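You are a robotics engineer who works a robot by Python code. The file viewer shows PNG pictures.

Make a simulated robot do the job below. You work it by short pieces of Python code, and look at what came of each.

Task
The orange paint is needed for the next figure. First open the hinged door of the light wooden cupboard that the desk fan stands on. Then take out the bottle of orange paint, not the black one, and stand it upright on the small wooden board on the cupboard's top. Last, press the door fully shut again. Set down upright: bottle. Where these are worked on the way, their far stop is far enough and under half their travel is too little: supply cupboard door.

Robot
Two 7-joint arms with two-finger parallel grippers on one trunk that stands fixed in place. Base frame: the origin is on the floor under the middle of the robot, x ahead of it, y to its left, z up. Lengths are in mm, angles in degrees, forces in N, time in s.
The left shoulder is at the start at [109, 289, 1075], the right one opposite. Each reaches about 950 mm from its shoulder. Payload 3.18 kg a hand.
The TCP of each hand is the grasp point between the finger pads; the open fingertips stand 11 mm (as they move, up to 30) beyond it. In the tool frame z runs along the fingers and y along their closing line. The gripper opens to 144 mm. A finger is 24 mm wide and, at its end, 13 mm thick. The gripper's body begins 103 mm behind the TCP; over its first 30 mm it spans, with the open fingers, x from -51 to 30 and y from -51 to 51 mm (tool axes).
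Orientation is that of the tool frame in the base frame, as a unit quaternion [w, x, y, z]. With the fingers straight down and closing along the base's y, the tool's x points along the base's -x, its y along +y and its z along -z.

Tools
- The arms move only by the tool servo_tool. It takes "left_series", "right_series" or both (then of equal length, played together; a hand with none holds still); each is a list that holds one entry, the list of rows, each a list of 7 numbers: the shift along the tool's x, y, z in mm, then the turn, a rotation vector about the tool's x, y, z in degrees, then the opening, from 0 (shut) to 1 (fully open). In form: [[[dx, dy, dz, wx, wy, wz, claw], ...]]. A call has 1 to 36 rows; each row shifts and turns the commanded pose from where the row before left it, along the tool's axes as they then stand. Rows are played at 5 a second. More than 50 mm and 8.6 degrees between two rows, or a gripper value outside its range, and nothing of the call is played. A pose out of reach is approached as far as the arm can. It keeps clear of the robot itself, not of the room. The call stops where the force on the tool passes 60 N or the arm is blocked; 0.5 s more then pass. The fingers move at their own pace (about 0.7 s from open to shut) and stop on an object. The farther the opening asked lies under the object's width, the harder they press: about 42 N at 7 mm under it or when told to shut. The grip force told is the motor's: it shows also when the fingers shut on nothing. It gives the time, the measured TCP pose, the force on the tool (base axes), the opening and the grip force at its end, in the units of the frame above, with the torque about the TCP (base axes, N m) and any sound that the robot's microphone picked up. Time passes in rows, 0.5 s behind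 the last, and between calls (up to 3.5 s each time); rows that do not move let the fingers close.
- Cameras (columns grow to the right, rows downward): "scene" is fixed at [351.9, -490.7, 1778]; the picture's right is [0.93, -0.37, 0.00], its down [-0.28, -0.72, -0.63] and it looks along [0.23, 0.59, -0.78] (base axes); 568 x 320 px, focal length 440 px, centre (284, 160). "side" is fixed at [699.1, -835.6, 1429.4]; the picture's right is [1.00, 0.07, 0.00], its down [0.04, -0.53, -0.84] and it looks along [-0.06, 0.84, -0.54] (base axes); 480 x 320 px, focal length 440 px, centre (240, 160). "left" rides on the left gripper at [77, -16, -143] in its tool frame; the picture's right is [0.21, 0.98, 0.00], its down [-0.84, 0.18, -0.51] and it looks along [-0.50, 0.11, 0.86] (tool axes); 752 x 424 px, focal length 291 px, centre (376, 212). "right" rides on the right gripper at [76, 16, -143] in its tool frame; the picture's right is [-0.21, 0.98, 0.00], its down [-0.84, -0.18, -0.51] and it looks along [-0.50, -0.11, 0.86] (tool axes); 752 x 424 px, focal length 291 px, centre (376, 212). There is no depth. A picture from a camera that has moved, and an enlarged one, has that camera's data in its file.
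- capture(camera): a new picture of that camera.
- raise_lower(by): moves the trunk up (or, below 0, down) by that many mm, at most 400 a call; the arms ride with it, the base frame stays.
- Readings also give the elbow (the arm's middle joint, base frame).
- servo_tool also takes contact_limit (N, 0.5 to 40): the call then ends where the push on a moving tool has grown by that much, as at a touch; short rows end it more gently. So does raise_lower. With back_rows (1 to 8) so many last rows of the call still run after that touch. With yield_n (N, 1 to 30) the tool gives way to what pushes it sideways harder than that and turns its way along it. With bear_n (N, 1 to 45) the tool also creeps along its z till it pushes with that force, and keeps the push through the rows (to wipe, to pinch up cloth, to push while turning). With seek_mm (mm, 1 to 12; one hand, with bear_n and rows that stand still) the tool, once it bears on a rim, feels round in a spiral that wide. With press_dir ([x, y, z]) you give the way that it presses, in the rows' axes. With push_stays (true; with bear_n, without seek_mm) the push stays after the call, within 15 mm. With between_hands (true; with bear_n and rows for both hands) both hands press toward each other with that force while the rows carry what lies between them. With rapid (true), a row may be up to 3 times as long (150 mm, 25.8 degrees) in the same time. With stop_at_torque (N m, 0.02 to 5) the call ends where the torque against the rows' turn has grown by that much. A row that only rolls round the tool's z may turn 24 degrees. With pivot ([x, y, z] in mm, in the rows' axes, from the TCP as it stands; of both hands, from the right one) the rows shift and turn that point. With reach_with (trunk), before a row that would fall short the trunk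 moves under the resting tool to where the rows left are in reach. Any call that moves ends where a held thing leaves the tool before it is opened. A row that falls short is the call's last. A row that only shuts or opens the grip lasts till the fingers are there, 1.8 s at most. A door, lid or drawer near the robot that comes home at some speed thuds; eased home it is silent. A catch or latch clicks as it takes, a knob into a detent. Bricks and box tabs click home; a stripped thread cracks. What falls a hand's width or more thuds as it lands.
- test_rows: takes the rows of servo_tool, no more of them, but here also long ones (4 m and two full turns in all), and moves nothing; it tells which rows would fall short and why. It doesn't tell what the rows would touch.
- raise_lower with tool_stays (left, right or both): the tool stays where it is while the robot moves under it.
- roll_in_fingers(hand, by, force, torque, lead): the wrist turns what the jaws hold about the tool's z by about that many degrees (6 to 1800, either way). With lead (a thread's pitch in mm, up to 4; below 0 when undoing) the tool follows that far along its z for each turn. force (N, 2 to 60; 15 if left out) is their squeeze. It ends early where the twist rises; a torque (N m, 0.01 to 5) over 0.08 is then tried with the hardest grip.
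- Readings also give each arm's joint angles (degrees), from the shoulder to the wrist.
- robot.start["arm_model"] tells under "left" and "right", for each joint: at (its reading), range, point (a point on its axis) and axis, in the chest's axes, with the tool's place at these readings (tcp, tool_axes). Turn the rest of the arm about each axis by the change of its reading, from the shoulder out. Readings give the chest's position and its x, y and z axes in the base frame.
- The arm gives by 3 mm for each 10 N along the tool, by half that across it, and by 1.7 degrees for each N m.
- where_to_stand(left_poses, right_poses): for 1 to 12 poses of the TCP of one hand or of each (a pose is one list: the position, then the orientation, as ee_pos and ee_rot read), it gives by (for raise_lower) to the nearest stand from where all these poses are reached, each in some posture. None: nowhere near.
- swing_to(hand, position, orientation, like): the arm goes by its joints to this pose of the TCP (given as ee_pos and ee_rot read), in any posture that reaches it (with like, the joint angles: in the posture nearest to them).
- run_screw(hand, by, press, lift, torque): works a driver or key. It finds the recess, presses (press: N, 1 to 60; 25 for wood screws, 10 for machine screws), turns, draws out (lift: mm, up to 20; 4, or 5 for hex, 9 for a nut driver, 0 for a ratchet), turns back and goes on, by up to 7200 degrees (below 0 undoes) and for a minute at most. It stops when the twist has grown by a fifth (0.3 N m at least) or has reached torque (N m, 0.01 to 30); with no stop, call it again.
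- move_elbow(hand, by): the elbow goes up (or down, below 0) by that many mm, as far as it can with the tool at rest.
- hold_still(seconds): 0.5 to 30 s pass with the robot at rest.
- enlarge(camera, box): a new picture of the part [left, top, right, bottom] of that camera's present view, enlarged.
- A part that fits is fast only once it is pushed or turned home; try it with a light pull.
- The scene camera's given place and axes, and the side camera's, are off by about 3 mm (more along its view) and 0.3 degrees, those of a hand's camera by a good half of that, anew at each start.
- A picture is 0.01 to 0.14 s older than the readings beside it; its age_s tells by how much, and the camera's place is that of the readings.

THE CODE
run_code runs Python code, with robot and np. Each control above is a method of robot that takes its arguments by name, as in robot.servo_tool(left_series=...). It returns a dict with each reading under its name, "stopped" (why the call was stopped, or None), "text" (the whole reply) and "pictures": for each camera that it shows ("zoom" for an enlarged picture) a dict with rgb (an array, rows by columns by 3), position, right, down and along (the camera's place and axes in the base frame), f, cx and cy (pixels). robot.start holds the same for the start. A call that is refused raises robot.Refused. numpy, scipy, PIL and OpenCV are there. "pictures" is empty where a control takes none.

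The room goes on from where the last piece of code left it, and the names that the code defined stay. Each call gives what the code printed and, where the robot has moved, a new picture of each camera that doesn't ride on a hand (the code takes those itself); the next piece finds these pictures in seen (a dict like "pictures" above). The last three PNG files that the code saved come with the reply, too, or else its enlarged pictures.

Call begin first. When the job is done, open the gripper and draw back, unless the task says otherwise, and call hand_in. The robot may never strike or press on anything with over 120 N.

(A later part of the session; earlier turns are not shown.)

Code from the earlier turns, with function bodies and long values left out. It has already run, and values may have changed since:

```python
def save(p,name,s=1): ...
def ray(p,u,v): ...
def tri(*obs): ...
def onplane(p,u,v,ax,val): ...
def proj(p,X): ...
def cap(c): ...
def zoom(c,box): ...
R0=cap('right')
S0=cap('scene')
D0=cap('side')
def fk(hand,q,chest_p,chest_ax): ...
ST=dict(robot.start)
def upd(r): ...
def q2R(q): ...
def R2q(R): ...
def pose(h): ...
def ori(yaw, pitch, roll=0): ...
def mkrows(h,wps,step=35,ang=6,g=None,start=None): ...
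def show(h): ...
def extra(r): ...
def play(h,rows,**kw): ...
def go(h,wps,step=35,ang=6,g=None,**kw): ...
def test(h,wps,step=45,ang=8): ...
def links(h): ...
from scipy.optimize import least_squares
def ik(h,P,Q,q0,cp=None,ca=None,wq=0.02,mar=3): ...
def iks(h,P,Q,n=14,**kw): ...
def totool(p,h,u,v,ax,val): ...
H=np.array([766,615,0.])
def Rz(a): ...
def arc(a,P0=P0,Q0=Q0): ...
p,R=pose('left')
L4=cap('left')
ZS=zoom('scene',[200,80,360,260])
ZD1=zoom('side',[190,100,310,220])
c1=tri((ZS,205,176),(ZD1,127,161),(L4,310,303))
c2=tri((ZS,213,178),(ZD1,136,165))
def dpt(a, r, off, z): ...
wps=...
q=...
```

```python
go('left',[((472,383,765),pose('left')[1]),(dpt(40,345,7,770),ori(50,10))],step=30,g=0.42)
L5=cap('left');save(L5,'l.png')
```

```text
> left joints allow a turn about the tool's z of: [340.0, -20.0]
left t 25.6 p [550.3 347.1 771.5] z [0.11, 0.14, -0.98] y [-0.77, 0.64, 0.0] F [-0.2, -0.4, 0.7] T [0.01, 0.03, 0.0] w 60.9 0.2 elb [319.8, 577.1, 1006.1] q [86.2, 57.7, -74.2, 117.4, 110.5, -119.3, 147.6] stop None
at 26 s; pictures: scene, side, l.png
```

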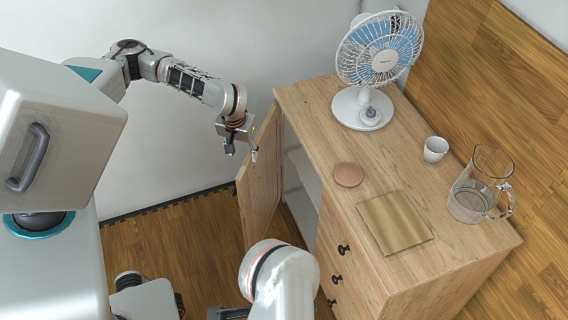

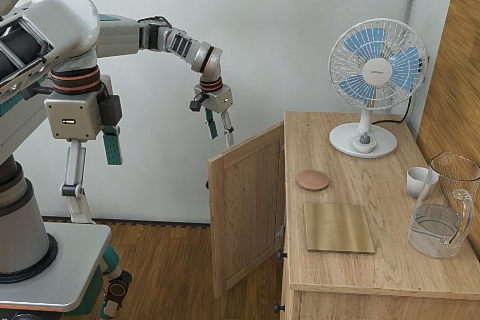

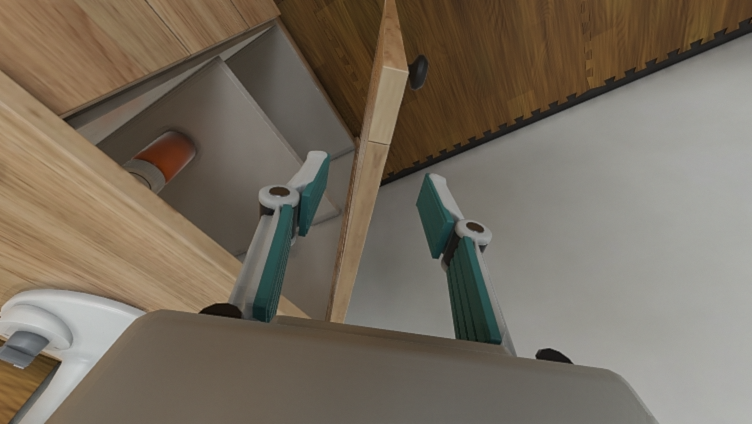

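```python
print(tri((L5,408,71),(L4,310,303),(ZD1,127,161)),tri((L5,389,145),(L4,385,313),(ZD1,159,144)))
for uv in [(383,67),(408,71),(369,141),(389,145),(331,320),(343,322)]:
    X=onplane(L5,*uv,2,688);print(X,Rz(40)@(X-H))
go('left',[(dpt(40,345,7,740),ori(50,10))],step=15)
r=go('left',[(dpt(40,345,7,690),ori(50,10))],step=10,contact_limit=6)
save(cap('left'),'l.png')
```

```text
(array([512.7, 311.8, 693.1]), array([2.3, 1.8, 3.3])) (array([547.2, 354.6, 692.2]), array([1.7, 1. , 1.9]))
[524.8 304.3 688. ] [  14.9 -393.1  688. ]
[511.  314.3 688. ] [  -2.  -394.3  688. ]
[559.2 347.  688. ] [  13.8 -338.2  688. ]
[546.7 357.3 688. ] [  -2.4 -338.3  688. ]
[739.7 562.1 688. ] [ 13.8 -57.4 688. ]
[727.2 573.9 688. ] [ -3.3 -56.4 688. ]
  > left joints allow a turn about the tool's z of: [330.0, -30.0]
left t 26.8 p [549.9 345.8 739.8] z [0.12, 0.13, -0.98] y [-0.77, 0.64, -0.01] F [0.9, -0.8, -0.6] T [0.02, 0.03, 0.0] w 60.9 0.0 elb [312.5, 579.4, 991.4] q [81.9, 57.4, -74.1, 116.7, 104.4, -114.9, 145.0] stop None
  > left joints allow a turn about the tool's z of: [310.0, -30.0]
left t 29.3 p [549.4 345.3 690.8] z [0.11, 0.14, -0.98] y [-0.77, 0.64, 0.0] F [-0.1, 0.1, -0.3] T [-0.02, 0.04, -0.01] w 60.9 0.0 elb [312.3, 574.2, 965.2] q [76.2, 56.1, -74.9, 114.0, 95.9, -109.4, 141.7] stop None
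at 29 s; pictures: scene, side, l.png
```

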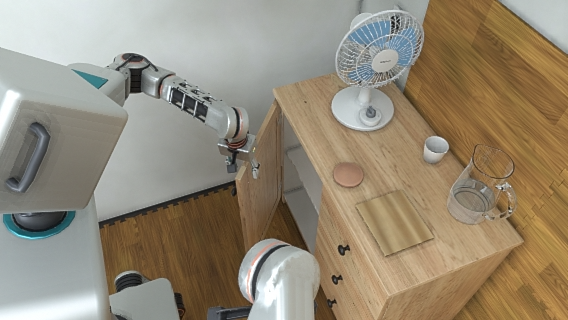

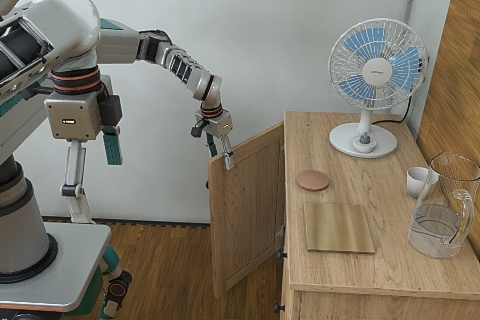

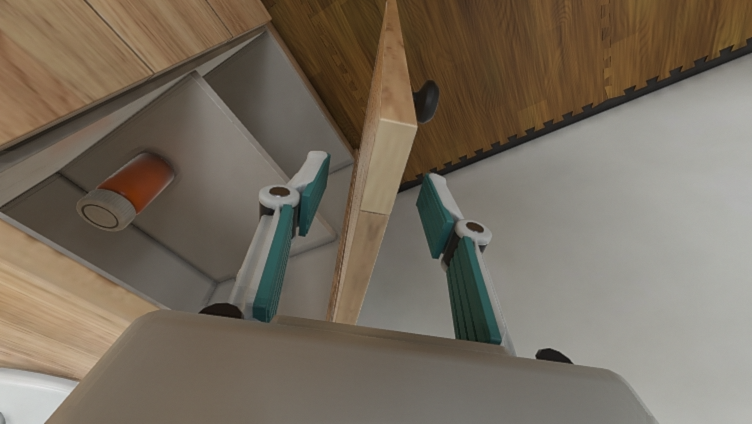

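```python
L6=cap('left')
play('left',[[0,0,0,0,0,0,0.2]]*2)
go('left',[(dpt(a,345,7,690),ori(90-a,10)) for a in np.arange(41,60.1,1.9)],step=20)
L7=cap('left')
go('left',[(dpt(a,345,7,690),ori(90-a,10)) for a in np.arange(62,80.1,2)],step=20)
L8=cap('left');save(L7,'z1.png');save(L8,'l.png')
```

```text
> left joints allow a turn about the tool's z of: [310.0, -30.0]
left t 30.3 p [549.4 345.2 690.8] z [0.11, 0.14, -0.98] y [-0.77, 0.64, 0.0] F [-0.8, 0.7, -0.1] T [-0.01, 0.01, 0.02] w 28.6 0.0 elb [312.3, 574.2, 965.2] q [76.2, 56.1, -74.9, 114.0, 95.9, -109.4, 141.7] stop None
  > left joints allow a turn about the tool's z of: [280.0, -60.0]
left t 33.0 p [470.6 437.5 689.5] z [0.15, 0.08, -0.99] y [-0.5, 0.87, -0.0] F [-0.2, -0.5, 0.4] T [0.0, -0.03, -0.02] w 29.1 0.3 elb [195.1, 639.3, 1015.4] q [66.7, 78.4, -71.2, 126.0, 88.7, -90.8, 107.3] stop None
  > left joints allow a turn about the tool's z of: [230.0, -110.0]
left t 35.7 p [428.4 546.7 690.3] z [0.17, 0.03, -0.99] y [-0.18, 0.98, -0.0] F [0.2, -0.2, -0.2] T [0.02, -0.02, 0.0] w 28.6 0.1 elb [106.4, 654.6, 1088.1] q [61.2, 96.7, -72.3, 121.4, 89.7, -66.1, 59.9] stop None
at 36 s; pictures: scene, side, z1.png, l.png
```

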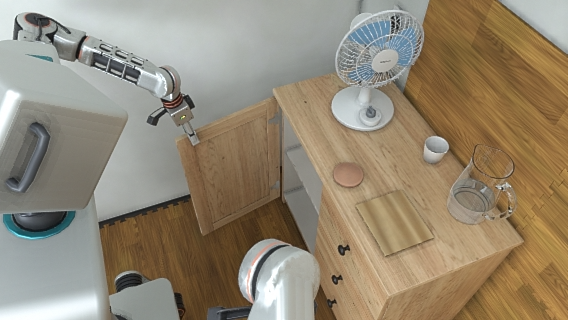

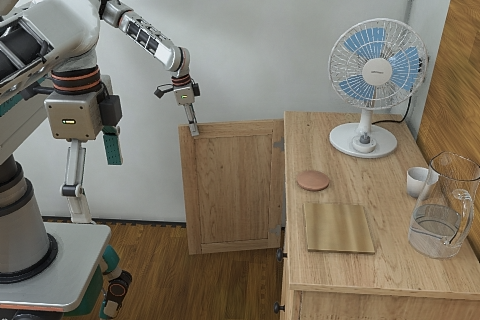

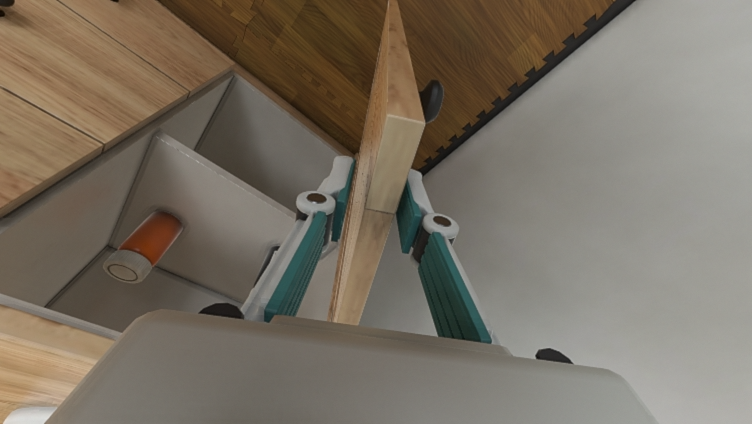

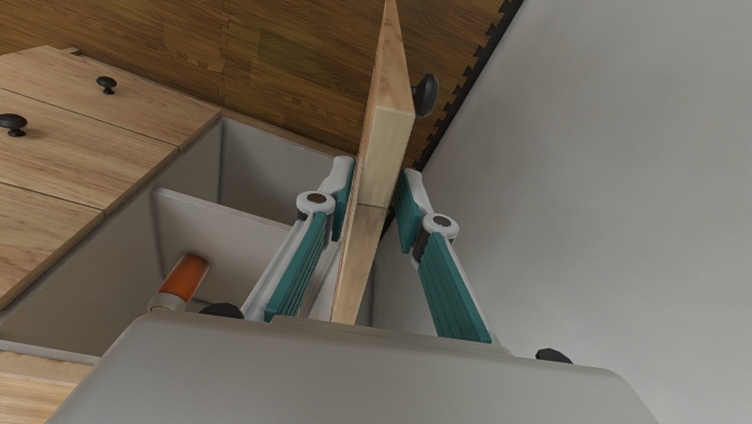

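```python
r=go('left',[(dpt(a,345,7,690),ori(90-a,10)) for a in np.arange(81,96.1,1)],step=20,contact_limit=5)
L9=cap('left');save(L9,'l.png')
```

```text
> left joints allow a turn about the tool's z of: [190.0, -150.0]
left t 40.0 p [422.3 644.9 689.9] z [0.17, -0.02, -0.98] y [0.1, 0.99, 0.0] F [0.3, 1.5, 0.5] T [-0.01, 0.03, -0.02] w 28.6 0.1 elb [85.5, 651.8, 1109.9] q [60.3, 101.1, -73.9, 106.5, 104.6, -57.5, 16.4] stop None
at 40 s; pictures: scene, side, l.png
```

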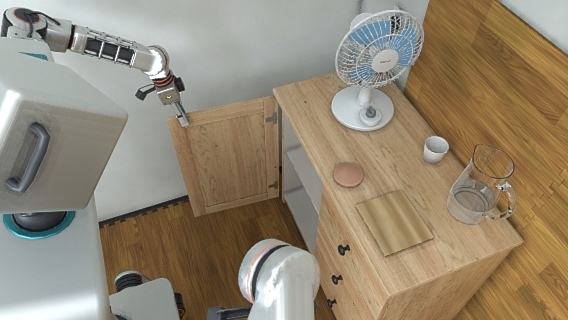

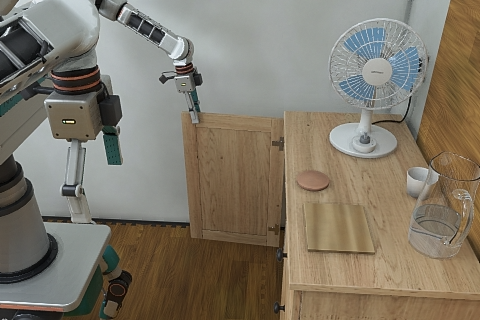

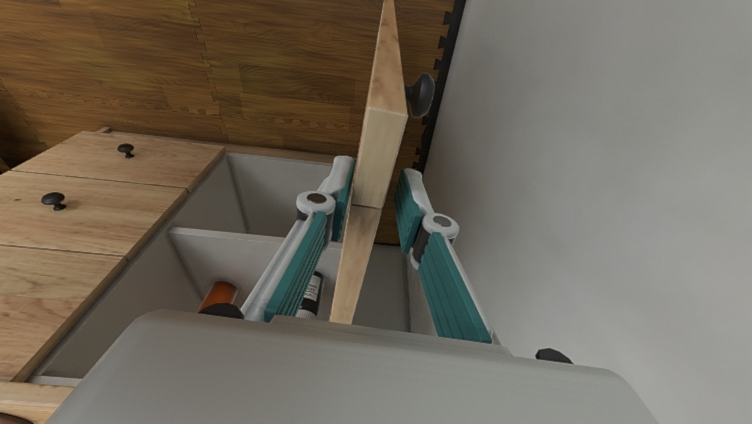

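```python
play('left',[[0,0,0,0,0,0,0.42]]*2)
p,R=pose('left')
go('left',[(p+[0,0,80],R)],step=20)
print('cap top',tri((L6,100,216),(L7,122,272)))
print('bottom',tri((L5,178,147),(L6,153,170),(L7,166,224),(L8,195,263),(L9,224,289)))
print('shelf front right',tri((L5,219,57),(L6,195,71),(L7,157,135),(L8,156,191),(L9,170,232)))
print('floor front right',tri((L5,277,20),(L6,268,25),(L7,233,72),(L8,223,118),(L9,226,153)))
print('ceil front right',tri((L6,0,210),(L9,27,380)))
print('black bottom',tri((L7,275,250),(L9,314,276)))
```

```text
> left joints allow a turn about the tool's z of: [190.0, -150.0]
left t 41.0 p [422.1 645.1 690.1] z [0.17, -0.02, -0.98] y [0.1, 0.99, 0.0] F [-0.5, 0.9, 0.1] T [0.01, -0.02, 0.02] w 60.3 0.0 elb [85.5, 651.8, 1109.9] q [60.3, 101.1, -73.9, 106.5, 104.6, -57.4, 16.4] stop None
  > left joints allow a turn about the tool's z of: [190.0, -200.0]
left t 42.4 p [422.5 642.7 769.3] z [0.17, -0.02, -0.98] y [0.1, 0.99, 0.0] F [0.4, 0.2, -0.4] T [0.02, 0.0, -0.02] w 60.3 0.0 elb [61.3, 648.5, 1134.2] q [65.0, 105.6, -68.5, 109.7, 113.0, -69.8, 18.9] stop None
cap top (array([973.1, 307.7, 525.4]), array([0.2, 0.2]))
bottom (array([978.5, 308.5, 399.5]), array([0.5, 1.2, 1.4, 2.2, 1.7]))
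shelf front right (array([790.9, 234.3, 390.5]), array([2.8, 4.5, 2.2, 3.2, 3.3]))
floor front right (array([776.5, 225.7,  86.2]), array([1.2, 3. , 2.2, 4.1, 1.3]))
ceil front right (array([749. , 248.9, 693.6]), array([0.8, 0.8]))
black bottom (array([949.7, 524.3, 353.5]), array([0.8, 0.8]))
at 42 s; pictures: scene, side
```

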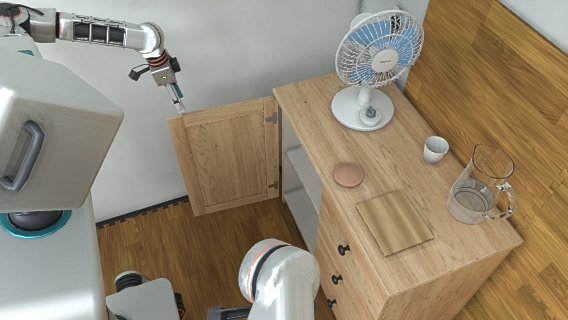

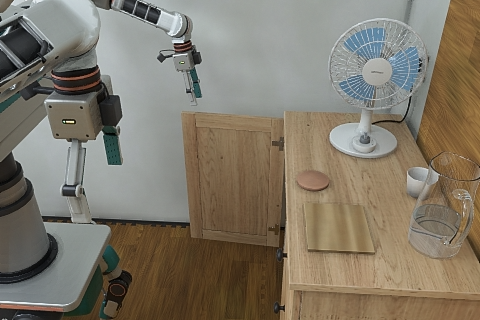

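```python
for pit in (55,60,70,80,90):
    print(pit,robot.where_to_stand(left_poses=[[965,308,470]+R2q(ori(0,pit))])['text'])
wps=[((560,420,775),ori(0,35)),((660,380,660),ori(0,55))]
test('left',wps)
go('left',wps,step=30)
L10=cap('left');save(L10,'l.png')
```

```text
55 by: None
60 by: None
70 by: None
80 by: None
90 by: None
10 every row is in reach
  > left joints allow a turn about the tool's z of: [310.0, -170.0]
left t 46.1 p [659.2 379.  658.2] z [0.82, 0.0, -0.58] y [0.0, 1.0, 0.0] F [-0.4, 0.7, 0.3] T [-0.01, 0.0, -0.02] w 60.3 0.2 elb [226.7, 598.8, 922.6] q [50.5, 62.7, -67.8, 111.1, 12.9, -54.2, 95.1] stop None
at 46 s; pictures: scene, side, l.png
```

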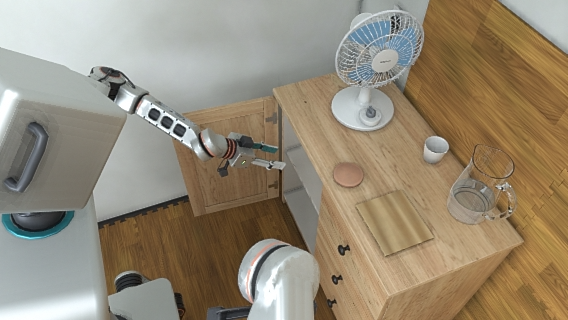

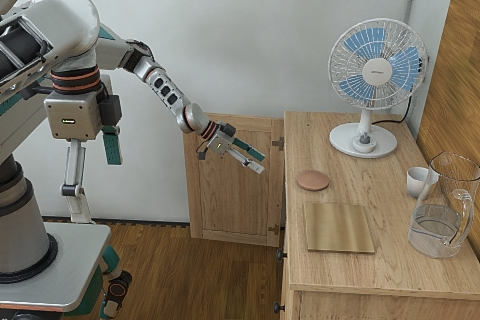

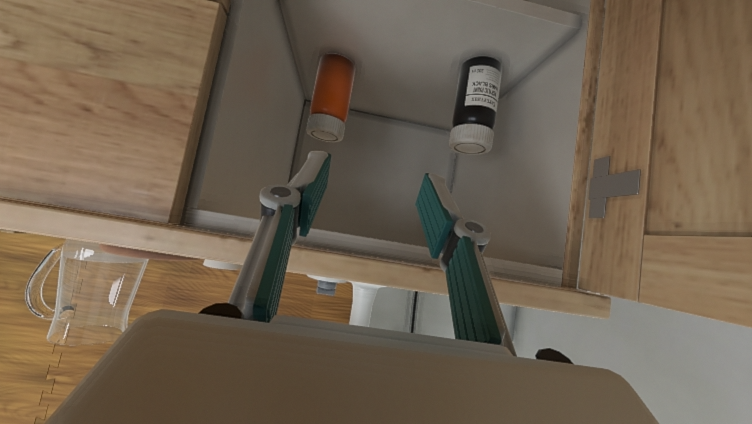

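```python
ZB=zoom('left',[240,45,420,150]);save(ZB,'z1.png')
print('cap top',tri((L6,100,216),(L7,122,272),(L10,324,134)))
print('black cap',proj(L10,[905,500,525]))
for x,z,pit in [(965,500,60),(950,500,60),(950,480,60),(940,470,60),(920,470,60),(900,470,60),(950,480,50),(950,480,70)]:
    print(x,z,pit,robot.where_to_stand(left_poses=[[x,308,z]+R2q(ori(0,pit))])['text'])
print(ST['chest position'],ST['chest axes'],ST['trunk travel left (down, up)'])
```

```text
cap top (array([978.8, 307.6, 521.7]), array([0.7, 1. , 0.9]))
black cap [449.8 146.7]
965 500 60 by: -100.0
950 500 60 by: -100.0
950 480 60 by: -100.0
940 470 60 by: -100.0
920 470 60 by: -100.0
900 470 60 by: -100.0
950 480 50 by: -100.0
950 480 70 by: None
[91.2, 0.3, 1080.8] [[0.9585, 0.0, -0.2852], [0.0, 1.0, 0.0], [0.2852, 0.0, 0.9585]] [-160.0, 210.0]
at 46 s; pictures: scene, side, z1.png
```

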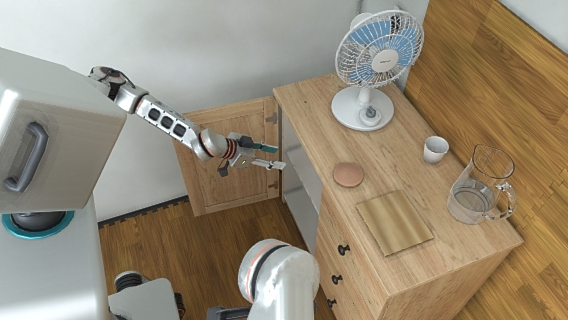

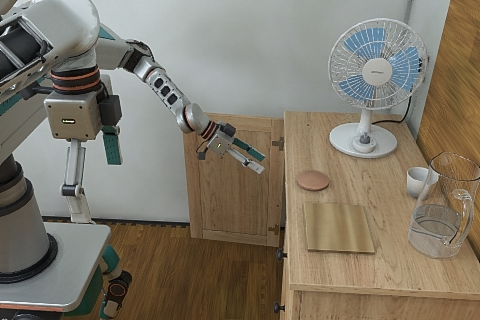

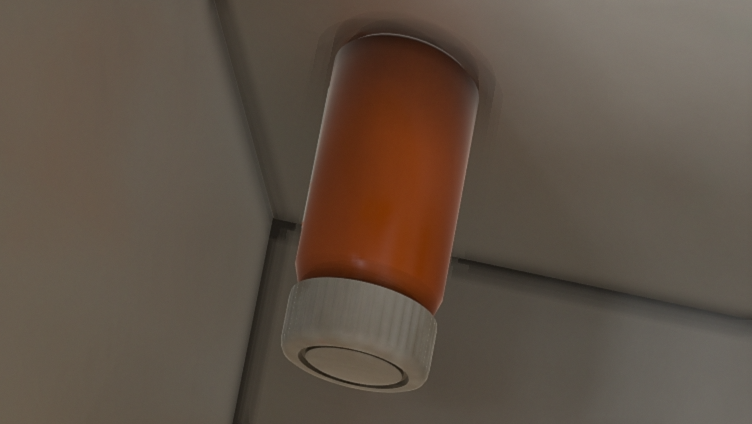

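```python
go('left',[((720,320,610),ori(0,60))],step=25)
r=upd(robot.raise_lower(by=-80,tool_stays='left'));extra(r);show('left');show('right')
print(ST['chest position'],ST['chest axes'],ST['trunk travel left (down, up)']);print(links('left'))
```

```text
> left joints allow a turn about the tool's z of: [330.0, -180.0]
left t 47.5 p [717.8 320.2 610.9] z [0.87, -0.0, -0.5] y [0.0, 1.0, -0.0] F [-0.3, -0.9, -0.3] T [0.0, -0.05, -0.01] w 60.3 0.0 elb [269.6, 532.2, 857.3] q [50.4, 46.8, -68.1, 95.1, -0.1, -51.5, 98.3] stop None
left t 49.6 p [719.6 322.  611.7] z [0.87, -0.0, -0.5] y [0.0, 1.0, -0.0] F [0.5, -1.0, -0.4] T [0.03, 0.0, 0.01] w 60.3 0.1 elb [287.6, 574.3, 800.0] q [62.2, 55.7, -60.1, 115.7, 10.8, -64.2, 94.8] stop None
right t 49.6 p [ 430.9 -279.1  940.6] z [0.0, 0.0, -1.0] y [-0.0, 1.0, 0.0] F [0.1, 1.0, 0.2] T [0.02, 0.01, -0.02] w 143.6 0.0 elb [349.1, -589.8, 1080.8] q [146.7, 60.1, -75.3, 133.4, -106.0, 134.1, -150.0] stop None
[144.5, 0.3, 1002.8] [[0.8375, 0.0, -0.5464], [0.0, 1.0, 0.0], [0.5464, 0.0, 0.8375]] [-80.0, 290.0]
[[161.2 215.9 991.9]
 [161.2 288.9 991.9]
 [191.1 379.1 938.2]
 [285.4 574.4 800.6]
 [366.9 505.2 767.4]
 [501.1 322.7 737.3]
 [548.9 322.7 709.8]
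 [718.8 322.4 612.2]]
at 50 s; pictures: scene, side
```

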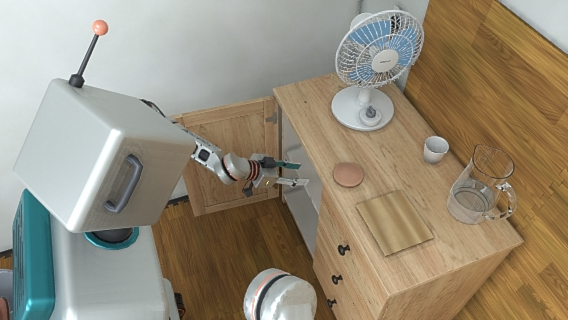

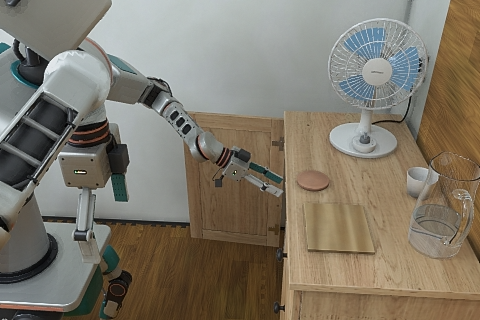

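```python
test('right',[((520,-330,930),ori(0,0))])
go('right',[((520,-330,930),ori(0,0))],step=25)
go('left',[((735,322,560),ori(0,63)),((800,325,515),ori(0,66))],step=20)
print(links('left'))
L11=cap('left');save(L11,'l.png')
```

```text
3 every row is in reach
  > right joints allow a turn about the tool's z of: [360.0, 0.0]
right t 51.2 p [ 520.  -331.3  929.2] z [-0.0, -0.0, -1.0] y [-0.0, 1.0, -0.0] F [-0.3, 0.2, 0.1] T [0.0, 0.0, 0.02] w 143.6 0.1 elb [341.3, -595.1, 1075.2] q [147.7, 62.0, -86.3, 119.3, -117.0, 134.9, -169.3] stop None
  > left joints allow a turn about the tool's z of: [340.0, -190.0]
left t 53.3 p [799.  324.1 514.4] z [0.91, -0.0, -0.41] y [0.0, 1.0, -0.0] F [-0.4, 0.2, 0.9] T [0.0, 0.02, 0.0] w 60.3 0.0 elb [317.5, 508.8, 743.9] q [62.8, 41.7, -61.5, 86.7, -14.3, -44.1, 100.6] stop None
[[162.6 216.  987.4]
 [162.6 289.  987.4]
 [202.3 361.7 916.3]
 [317.  510.7 741.5]
 [404.7 466.3 687.9]
 [569.6 325.3 616. ]
 [619.8 325.2 593.3]
 [798.4 324.8 512.7]]
at 53 s; pictures: scene, side, l.png
```

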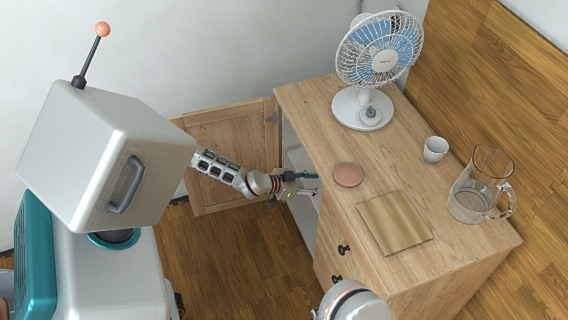

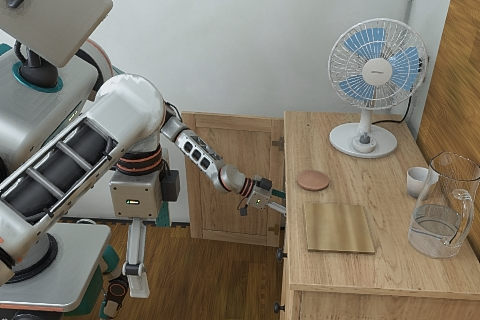

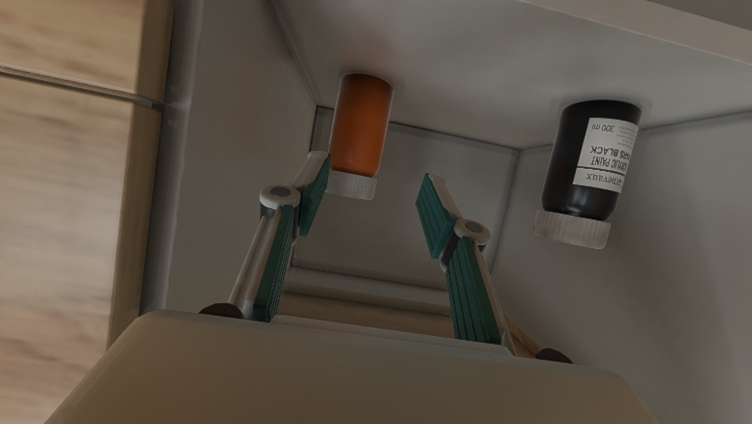

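```python
ZB2=zoom('left',[240,60,480,210]);save(ZB2,'z1.png')
print('back right shelf corner',tri((L11,317,106),(L10,305,99),(L6,58,172),(L7,108,246)))
print('back left shelf corner',tri((L11,519,149),(L10,457,131),(L6,215,284)))
print('black cap',tri((L10,471,142),(L11,571,241)))
print('knuckle',totool(L11,'left',259,197,0,13),totool(L11,'left',492,237,0,13))
print('top rail right',tri((L10,186,211),(L11,143,313)))
print(onplane(L10,188,211,0,782),onplane(L10,563,270,0,782),onplane(L10,182,224,0,782))
```

```text
back right shelf corner (array([1144. ,  232.4,  397.5]), array([1.5, 0.5, 0.5, 2. ]))
back left shelf corner (array([1152.5,  596.4,  393.5]), array([0.9, 3.6, 3.1]))
black cap (array([887.3, 522.2, 520.1]), array([2.2, 2.2]))
knuckle [ 13.  -51.5 -37.2] [ 13.   51.4 -35.3]
top rail right (array([948.2, 129. , 683.4]), array([8.2, 8.2]))
[782.  223.2 681.7] [782.  601.2 676.8] [782.  220.7 694.3]
at 53 s; pictures: z1.png
```

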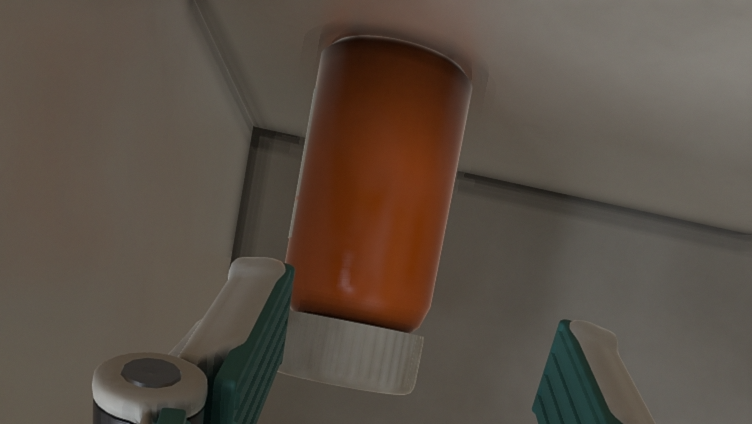

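```python
obs=[(ZB,331,75),(ZB,299,245),(ZB,478,105),(ZB,446,280),(ZB2,319,72),(ZB2,291,232),(ZB2,470,95),(ZB2,435,280),(L6,122,167),(L6,157,194),(L7,139,228),(L7,167,247)]
def f(x):
    out=[]
    for o in obs:
        p,d=ray(*o);d=d[:2]/np.linalg.norm(d[:2]);v=x[:2]-p[:2]
        out.append(abs(v[0]*d[1]-v[1]*d[0])-x[2])
    return out
s=least_squares(f,[977,308,30]);print(s.x,s.fun)
bx,by,br=s.x
for nm,o in [('bottom',(ZB2,394,40)),('shoulder',(ZB2,357,305)),('cap low',(ZB2,355,320)),('cap top',(ZB2,343,385)),('bottom1',(ZB,407,37)),('cap low1',(ZB,367,283))]:
    print(nm,onplane(*o,0,bx-br))
```

```text
[980.6 307.9  30.2] [ 0.8  0.1  0.7  0.9  0.7  0.6 -0.5 -0.1 -0.2  0.4 -2.  -1.5]
bottom [950.4 304.1 395.9]
shoulder [950.4 308.5 492.3]
cap low [950.4 308.7 498. ]
cap top [950.4 308.8 522.9]
bottom1 [950.4 308.1 396.2]
cap low1 [950.4 310.9 498.7]
at 53 s; pictures: none, as the robot has not moved
```

```python
QG=ori(-6,66);BG=np.array([979.5,308,458.]);PG=BG-QG[:,2]*6
print(PG,PG-QG[:,2]*110)
go('left',[(PG-QG[:,2]*115,QG)],step=20,g=0.58)
r=upd(robot.raise_lower(by=-35,tool_stays='left'));extra(r);show('left');show('right')
print(ST['chest position'],ST['chest axes'],ST['trunk travel left (down, up)']);print(links('left'))
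test('left',[(PG,QG)])
q,e,pts=ik('left',PG,QG,ST['left_joint angles']);print(q,e,pts)
```

```text
[974.  308.6 460.4] [874.1 319.1 505.2]
  > left joints allow a turn about the tool's z of: [340.0, -210.0]
left t 54.7 p [869.1 319.5 506.4] z [0.91, -0.1, -0.41] y [0.11, 0.99, 0.0] F [0.3, -0.3, -0.3] T [0.02, -0.03, -0.01] w 84.0 0.0 elb [363.8, 475.8, 750.6] q [71.6, 35.4, -64.5, 68.6, -19.4, -26.4, 96.4] stop None
left t 56.1 p [870.  319.8 507.4] z [0.91, -0.09, -0.4] y [0.1, 0.99, 0.0] F [0.8, 0.1, -0.1] T [0.04, -0.03, 0.03] w 83.7 0.1 elb [376.9, 509.8, 731.1] q [79.9, 41.7, -66.2, 80.7, -10.2, -33.8, 93.9] stop None
right t 56.1 p [ 519.4 -330.4  894.5] z [0.0, 0.0, -1.0] y [0.0, 1.0, 0.0] F [-0.3, 0.8, 0.7] T [-0.03, -0.01, -0.02] w 144.0 0.0 elb [354.9, -600.0, 1032.2] q [155.5, 63.8, -82.9, 122.9, -116.8, 137.5, -168.4] stop None
[167.9, 1.4, 963.5] [[0.7502, 0.0, -0.6612], [0.0, 1.0, 0.0], [0.6612, 0.0, 0.7502]] [-45.0, 325.0]
[[182.9 217.  950.3]
 [182.9 290.  950.3]
 [233.6 362.7 886.5]
 [373.8 510.8 730.6]
 [466.4 473.9 679.7]
 [640.2 344.4 607.4]
 [690.4 339.2 585.2]
 [868.8 320.9 506.2]]
3 every row is in reach
[ 87.   18.  -55.   36.1 -32.5  -7.7  90. ] 0.04565459266593664 [[182.9 217.  950.3]
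 [182.9 290.  950.3]
 [257.1 323.7 877.7]
 [448.4 378.  715.3]
 [542.2 380.7 654.1]
 [746.  332.5 562.7]
 [796.  327.2 540.2]
 [974.  308.6 460.5]]
at 56 s; pictures: scene, side
```

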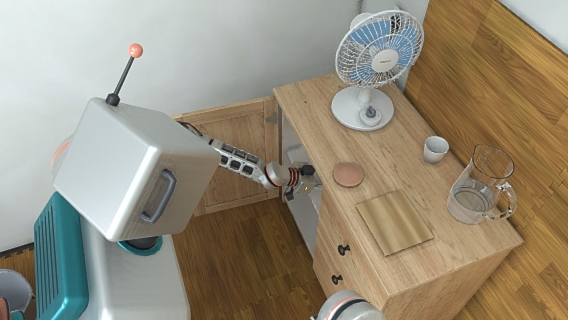

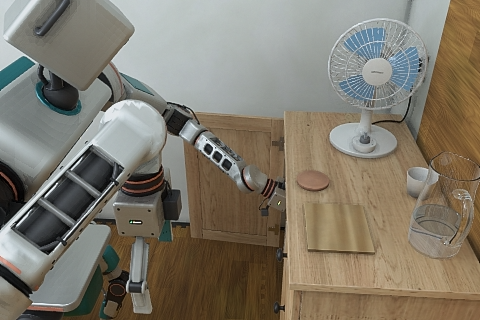

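```python
r=upd(robot.raise_lower(by=-15,tool_stays='left'));extra(r);show('left')
go('left',[(PG-QG[:,2]*62,QG)],step=10,contact_limit=6)
L12=cap('left');save(L12,'l.png');print(links('left'))
print(proj(L12,BG),proj(L12,[980,308,395]))
z=zoom('scene',[240,120,360,240]);save(z,'z1.png')
```

```text
left t 57.3 p [869.  320.  506.6] z [0.91, -0.09, -0.4] y [0.1, 0.99, 0.0] F [0.5, 0.1, 0.1] T [0.0, 0.01, -0.02] w 84.1 0.1 elb [377.0, 517.8, 723.7] q [82.3, 43.5, -65.7, 84.4, -7.4, -35.9, 92.4] stop None
  > left joints allow a turn about the tool's z of: [340.0, -200.0]
left t 59.9 p [918.9 313.6 484.5] z [0.91, -0.09, -0.4] y [0.1, 0.99, 0.0] F [0.7, 0.7, 0.2] T [-0.02, 0.0, 0.0] w 84.1 0.2 elb [408.8, 476.5, 712.2] q [85.7, 35.3, -65.3, 69.1, -11.0, -27.6, 90.0] stop None
[[190.4 215.7 937.7]
 [190.4 288.7 937.7]
 [249.5 351.8 871.1]
 [408.3 475.9 712.1]
 [504.  448.8 660.6]
 [689.3 337.6 586.4]
 [739.5 332.4 564.2]
 [917.9 314.2 485.3]]
[378.2 159.8] [394.3  75. ]
at 60 s; pictures: scene, side, l.png, z1.png
```

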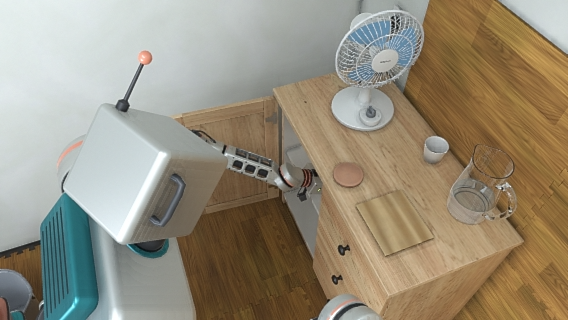

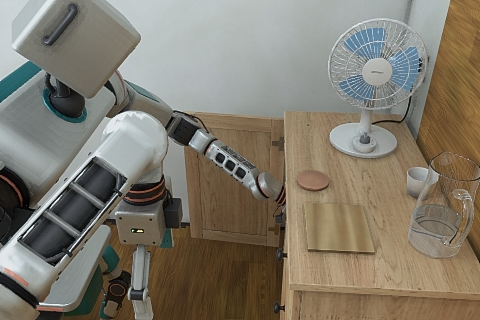

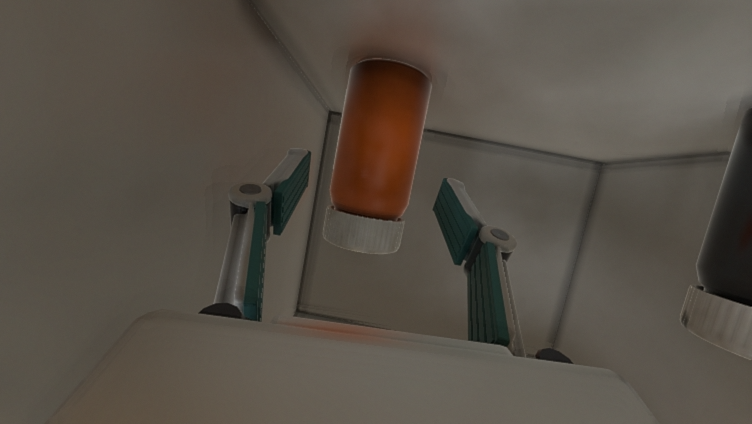

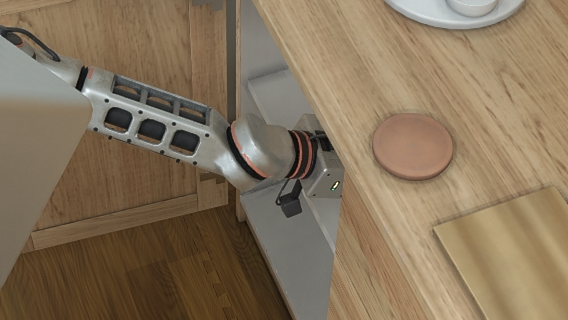

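```python
obs+= [(L12,349,80),(L12,331,188),(L12,431,92),(L12,410,198)]
s=least_squares(f,[977,308,30]);print(s.x,s.fun)
BG=np.array([s.x[0],s.x[1]-0.3,458.]);PG=BG-QG[:,2]*6
r=go('left',[(PG,QG)],step=8,contact_limit=5)
L13=cap('left');save(L13,'l.png');print(links('left'))
```

```text
[980.4 307.6  30.3] [ 0.4 -0.3  0.9  1.2  0.3  0.3 -0.2  0.1 -0.5  0.7 -2.4 -1.3  1.3  0.8
 -0.9 -0.5]
  > left joints allow a turn about the tool's z of: [340.0, -240.0]
left t 63.0 p [975.7 307.7 461.8] z [0.91, -0.1, -0.4] y [0.11, 0.99, -0.0] F [-0.3, -0.9, -0.2] T [-0.02, 0.01, -0.04] w 84.1 0.2 elb [452.8, 409.5, 708.9] q [90.8, 23.3, -62.8, 45.1, -21.8, -13.7, 90.4] stop None
[[191.8 216.7 935.4]
 [191.8 289.7 935.4]
 [264.3 332.9 866.2]
 [451.4 408.2 707.3]
 [547.4 402.8 649.9]
 [746.8 334.3 561.8]
 [796.9 329.  539.5]
 [975.1 310.  460.1]]
at 63 s; pictures: scene, side, l.png
```

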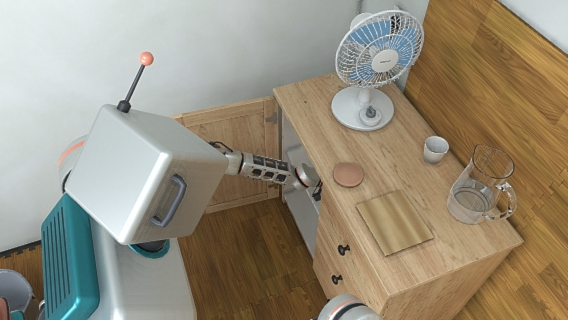

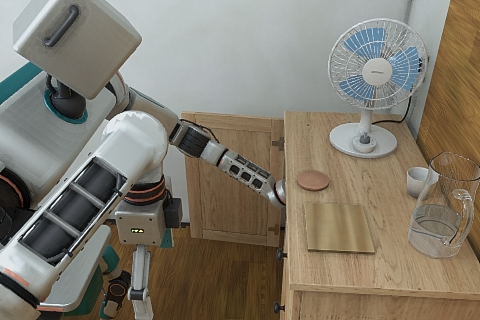

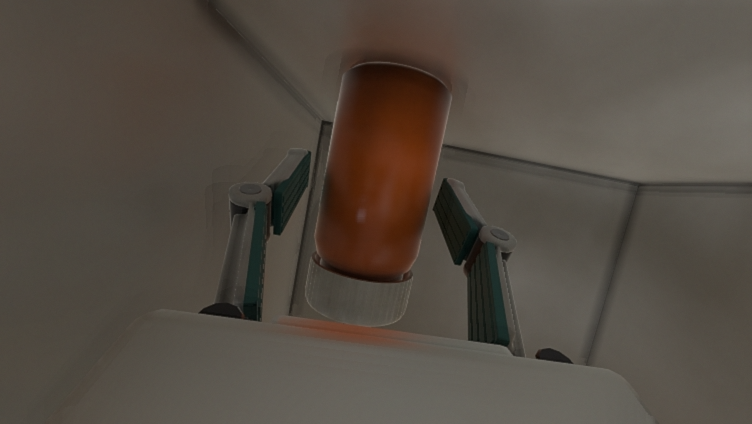

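```python
play('left',[[0,0,0,0,0,0,g/144] for g in (76,68,62,57,54,54)])
PGa,QGa=pose('left')
r=upd(robot.hold_still(seconds=0.6));show('left')
go('left',[(PGa+[-2,0,8],QGa),(PGa+[-8,2,22],QGa)],step=6)
r=upd(robot.hold_still(seconds=0.6));show('left')
L14=cap('left');save(L14,'l.png')
```

```text
> left joints allow a turn about the tool's z of: [340.0, -240.0]
left t 64.7 p [975.6 308.1 461.6] z [0.91, -0.09, -0.41] y [0.1, 0.99, -0.0] F [-0.4, 0.4, 0.2] T [-0.03, 0.0, 0.01] w 58.4 24.5 elb [454.7, 410.1, 710.2] q [91.5, 23.6, -64.5, 45.4, -19.7, -14.3, 90.0] stop None
left t 65.2 p [975.6 308.1 461.6] z [0.91, -0.1, -0.41] y [0.11, 0.99, -0.0] F [0.6, 0.4, 0.2] T [-0.04, 0.01, -0.01] w 58.4 24.4 elb [453.3, 411.5, 709.9] q [91.5, 23.6, -64.5, 45.3, -19.7, -14.3, 90.0] stop None
  > left joints allow a turn about the tool's z of: [340.0, -220.0]
left t 66.6 p [965.8 310.7 481.5] z [0.91, -0.09, -0.41] y [0.1, 0.99, -0.0] F [-0.3, 0.5, -3.0] T [0.02, 0.01, 0.03] w 58.4 24.1 elb [447.9, 435.9, 721.8] q [92.6, 28.6, -68.6, 54.5, -10.5, -20.2, 88.3] stop None
left t 67.2 p [965.8 310.3 481.5] z [0.91, -0.09, -0.41] y [0.1, 0.99, -0.0] F [0.4, 0.8, -4.2] T [0.0, 0.01, -0.01] w 58.4 23.5 elb [446.0, 435.6, 721.3] q [92.6, 28.6, -68.6, 54.5, -10.6, -20.1, 88.3] stop None
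at 67 s; pictures: scene, side, l.png
```

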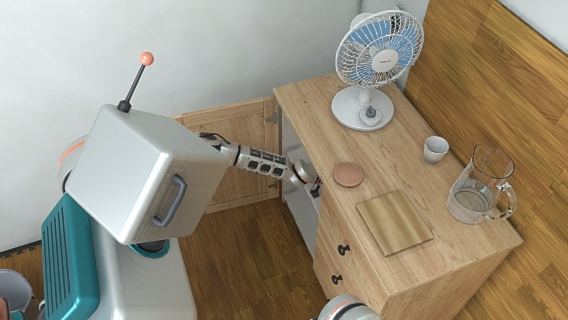

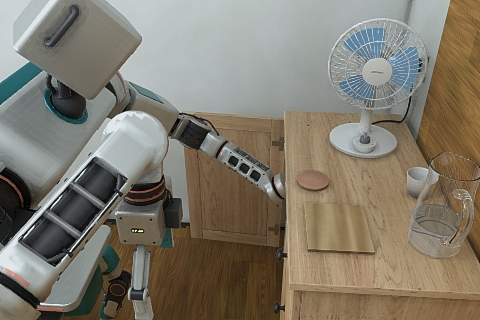

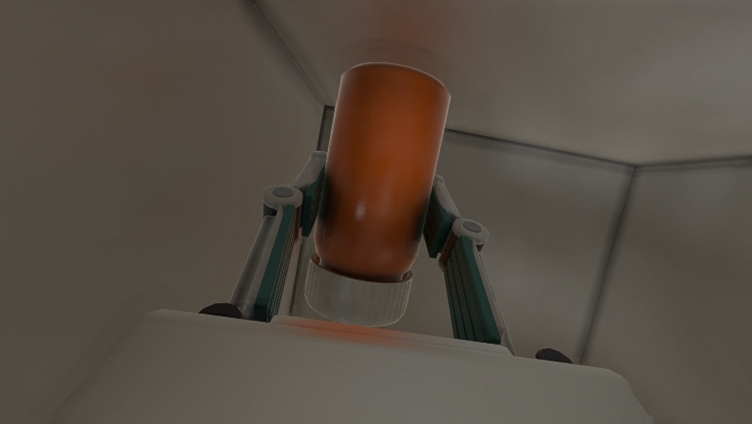

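```python
play('left',[[0,0,0,0,0,0,51/144]]*2)
go('left',[((920,320,490),QG),((860,328,505),QG)],step=15)
r=upd(robot.raise_lower(by=50,tool_stays='left'));extra(r);show('left')
go('left',[((790,328,525),QG)],step=15)
print(links('left'))
save(cap('left'),'l.png')
```

```text
> left joints allow a turn about the tool's z of: [340.0, -220.0]
left t 67.8 p [966.3 310.3 481.8] z [0.91, -0.1, -0.41] y [0.1, 0.99, -0.0] F [0.2, 0.2, -3.0] T [-0.01, 0.0, 0.0] w 58.4 41.1 elb [445.6, 434.5, 718.6] q [92.1, 28.4, -67.6, 54.3, -12.1, -19.6, 88.7] stop None
  > left joints allow a turn about the tool's z of: [330.0, -180.0]
left t 70.2 p [859.9 326.8 506.7] z [0.91, -0.09, -0.41] y [0.1, 0.99, -0.0] F [-0.1, -0.5, -4.3] T [0.0, 0.02, 0.02] w 58.4 40.8 elb [371.1, 527.8, 727.0] q [82.4, 45.7, -66.1, 87.1, -6.9, -36.6, 93.6] stop None
left t 71.8 p [859.7 326.8 504.1] z [0.91, -0.1, -0.41] y [0.11, 0.99, -0.0] F [0.2, 0.3, -3.0] T [0.04, 0.02, 0.0] w 58.4 40.6 elb [360.1, 490.9, 752.0] q [72.3, 38.2, -66.4, 71.9, -18.0, -27.8, 98.1] stop None
  > left joints allow a turn about the tool's z of: [330.0, -200.0]
left t 73.3 p [788.8 328.3 526.2] z [0.91, -0.09, -0.4] y [0.1, 0.99, 0.0] F [-0.3, -0.5, -2.5] T [0.0, 0.03, -0.02] w 58.4 40.7 elb [309.4, 535.2, 760.5] q [64.3, 46.9, -64.3, 89.9, -16.2, -38.0, 100.3] stop None
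[[162.5 215.1 988.1]
 [162.5 288.1 988.1]
 [200.5 367.8 923.9]
 [311.2 534.6 763.2]
 [398.3 491.4 707.6]
 [560.3 351.  628.5]
 [610.4 346.  606.2]
 [788.7 328.2 527. ]]
at 73 s; pictures: scene, side, l.png
```

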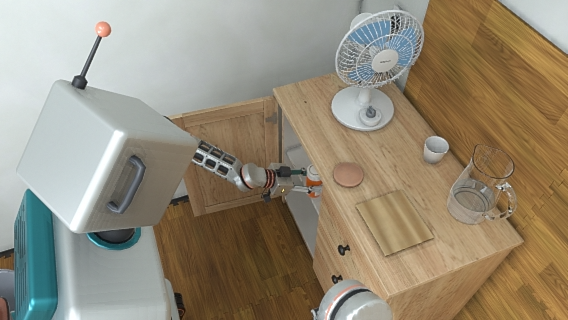

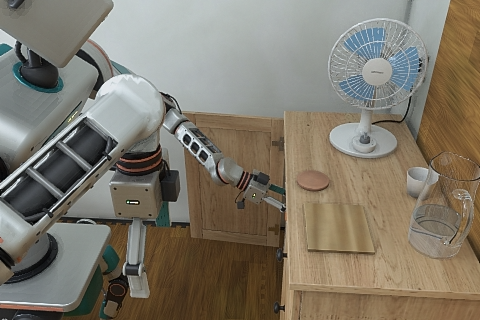

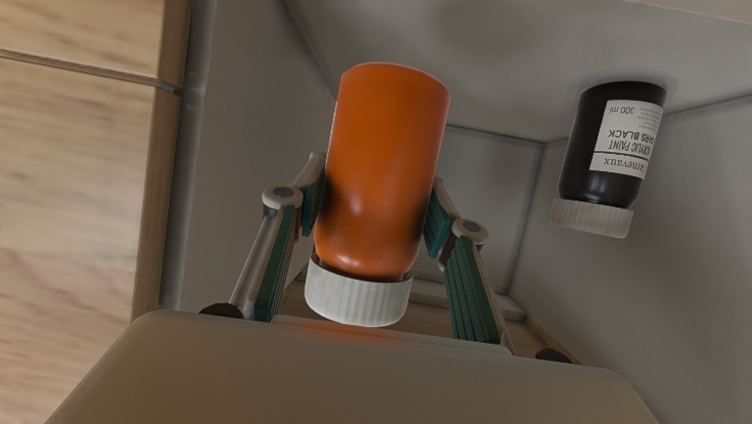

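```python
go('left',[((760,320,560),QG)],step=15)
r=upd(robot.raise_lower(by=85,tool_stays='left'));extra(r);show('left');show('right')
print(ST['chest position'],ST['trunk travel left (down, up)'])
QP=ori(-22,66)
wps=[((675,300,600),QG),((670,240,750),ori(-12,66)),((675,180,865),ori(-18,66)),((866,-8,855),QP),((866,-8,792),QP)]
test('left',wps)
q=ST['left_joint angles']
for w in wps:
    q,e,pts=ik('left',np.array(w[0]),w[1],q);print(q,round(e,1),pts[3],pts[5],pts[7])
```

```text
> left joints allow a turn about the tool's z of: [330.0, -190.0]
left t 74.7 p [761.  318.8 560. ] z [0.91, -0.09, -0.41] y [0.1, 1.0, -0.01] F [-0.4, 0.0, -3.5] T [0.02, 0.01, -0.01] w 58.4 40.6 elb [298.2, 556.5, 779.8] q [63.4, 51.5, -64.4, 100.6, -9.7, -44.9, 99.1] stop None
left t 76.9 p [760.1 319.5 558.9] z [0.91, -0.09, -0.41] y [0.1, 0.99, -0.01] F [0.0, -0.5, -3.6] T [0.05, 0.01, -0.02] w 58.4 41.3 elb [278.9, 490.4, 830.8] q [48.6, 38.2, -67.9, 72.9, -29.9, -30.7, 110.7] stop None
right t 76.9 p [ 521.2 -330.3 1012.2] z [-0.0, -0.0, -1.0] y [-0.0, 1.0, -0.0] F [0.0, 0.3, 0.3] T [0.0, 0.03, 0.0] w 143.6 0.0 elb [305.5, -579.9, 1186.4] q [134.2, 57.0, -96.3, 109.6, -114.2, 127.0, -171.4] stop None
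[88.0, 0.2, 1086.7] [-165.0, 205.0]
18 every row is in reach
[ 41.4  48.1 -67.5  97.2 -21.1 -46.5 108.2] 0.0 [233.1 540.4 848.2] [446.9 323.9 702.2] [675. 300. 600.]
[ 54.3  54.2 -69.2 119.2   6.8 -59.3  93.1] 0.0 [263.8 567.2 903.9] [445.7 287.6 852.2] [670. 240. 750.]
[ 68.6  51.4 -68.1 126.9  29.6 -69.3  84.6] 0.0 [313.7 555.3 940.4] [456.9 250.8 967.2] [675. 180. 865.]
[ 83.2  13.2 -74.3  73.5  30.2 -50.3  69.2] 0.0 [444.4 342.9 951.5] [653.3  77.9 957.2] [866.  -8. 855.]
[ 78.2  11.5 -75.2  68.3  21.4 -43.8  70.9] 0.0 [433.  332.  921.7] [653.4  77.9 894.2] [866.  -8. 792.]
at 77 s; pictures: scene, side
```

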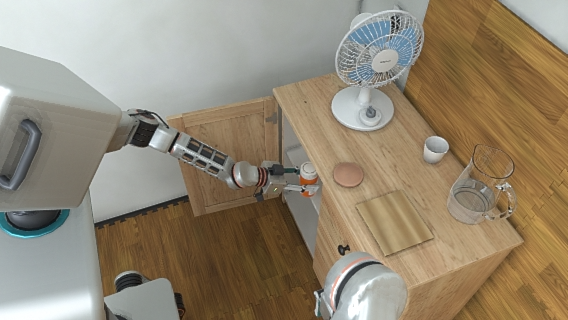

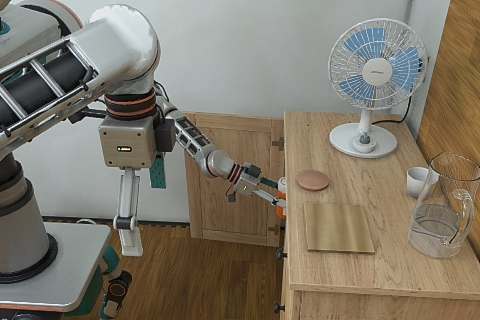

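```python
go('left',wps[:3],step=22)
L15=cap('left');save(L15,'l.png')
```

```text
> left joints allow a turn about the tool's z of: [310.0, -160.0]
left t 81.2 p [674.6 178.8 865.9] z [0.87, -0.28, -0.41] y [0.31, 0.95, 0.0] F [0.0, 0.2, -3.2] T [-0.01, 0.01, 0.02] w 58.4 41.2 elb [313.2, 551.7, 933.0] q [67.2, 50.7, -66.3, 126.8, 29.9, -70.0, 83.5] stop None
at 81 s; pictures: scene, side, l.png
```

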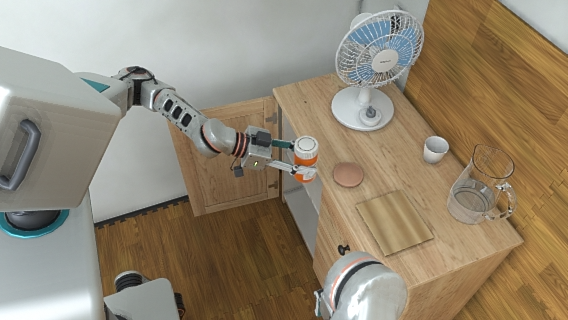

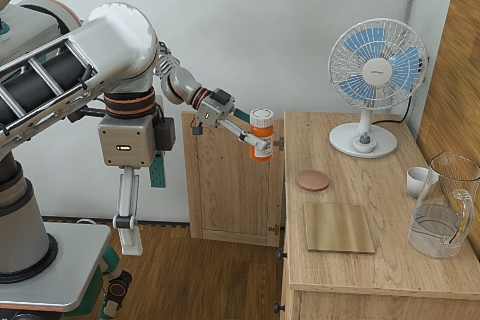

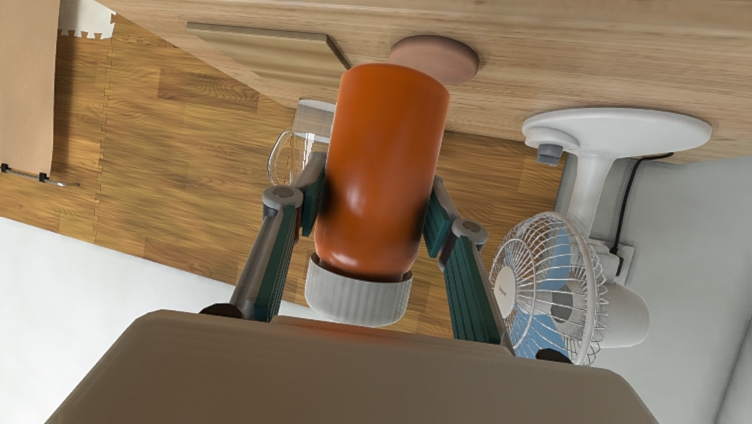

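```python
print(tri((L15,187,28),(R0,321,271),(S0,386,256),(D0,307,250)),tri((L15,326,40),(R0,402,260),(S0,355.5,204),(D0,305,203)))
z=zoom('side',[225,100,300,170]);save(z,'z1.png')
go('left',[((866,-8,855),QP),((866,-8,820),QP)],step=20)
L16=cap('left');save(L16,'l.png')
z=zoom('side',[270,140,400,270]);save(z,'z2.png')
```

```text
(array([796.8, -94.3, 724.5]), array([2.4, 3.3, 2.3, 2.3])) (array([798.5,  76.5, 725.9]), array([3.2, 1. , 5.5, 4.7]))
  > left joints allow a turn about the tool's z of: [320.0, -150.0]
left t 84.9 p [866.6  -6.7 819.6] z [0.85, -0.34, -0.4] y [0.37, 0.93, 0.0] F [-0.5, -0.1, -4.7] T [0.02, -0.01, 0.0] w 58.4 40.7 elb [435.2, 337.5, 929.2] q [79.6, 12.3, -73.3, 71.1, 25.1, -46.9, 68.6] stop None
at 85 s; pictures: scene, side, z1.png, l.png, z2.png
```

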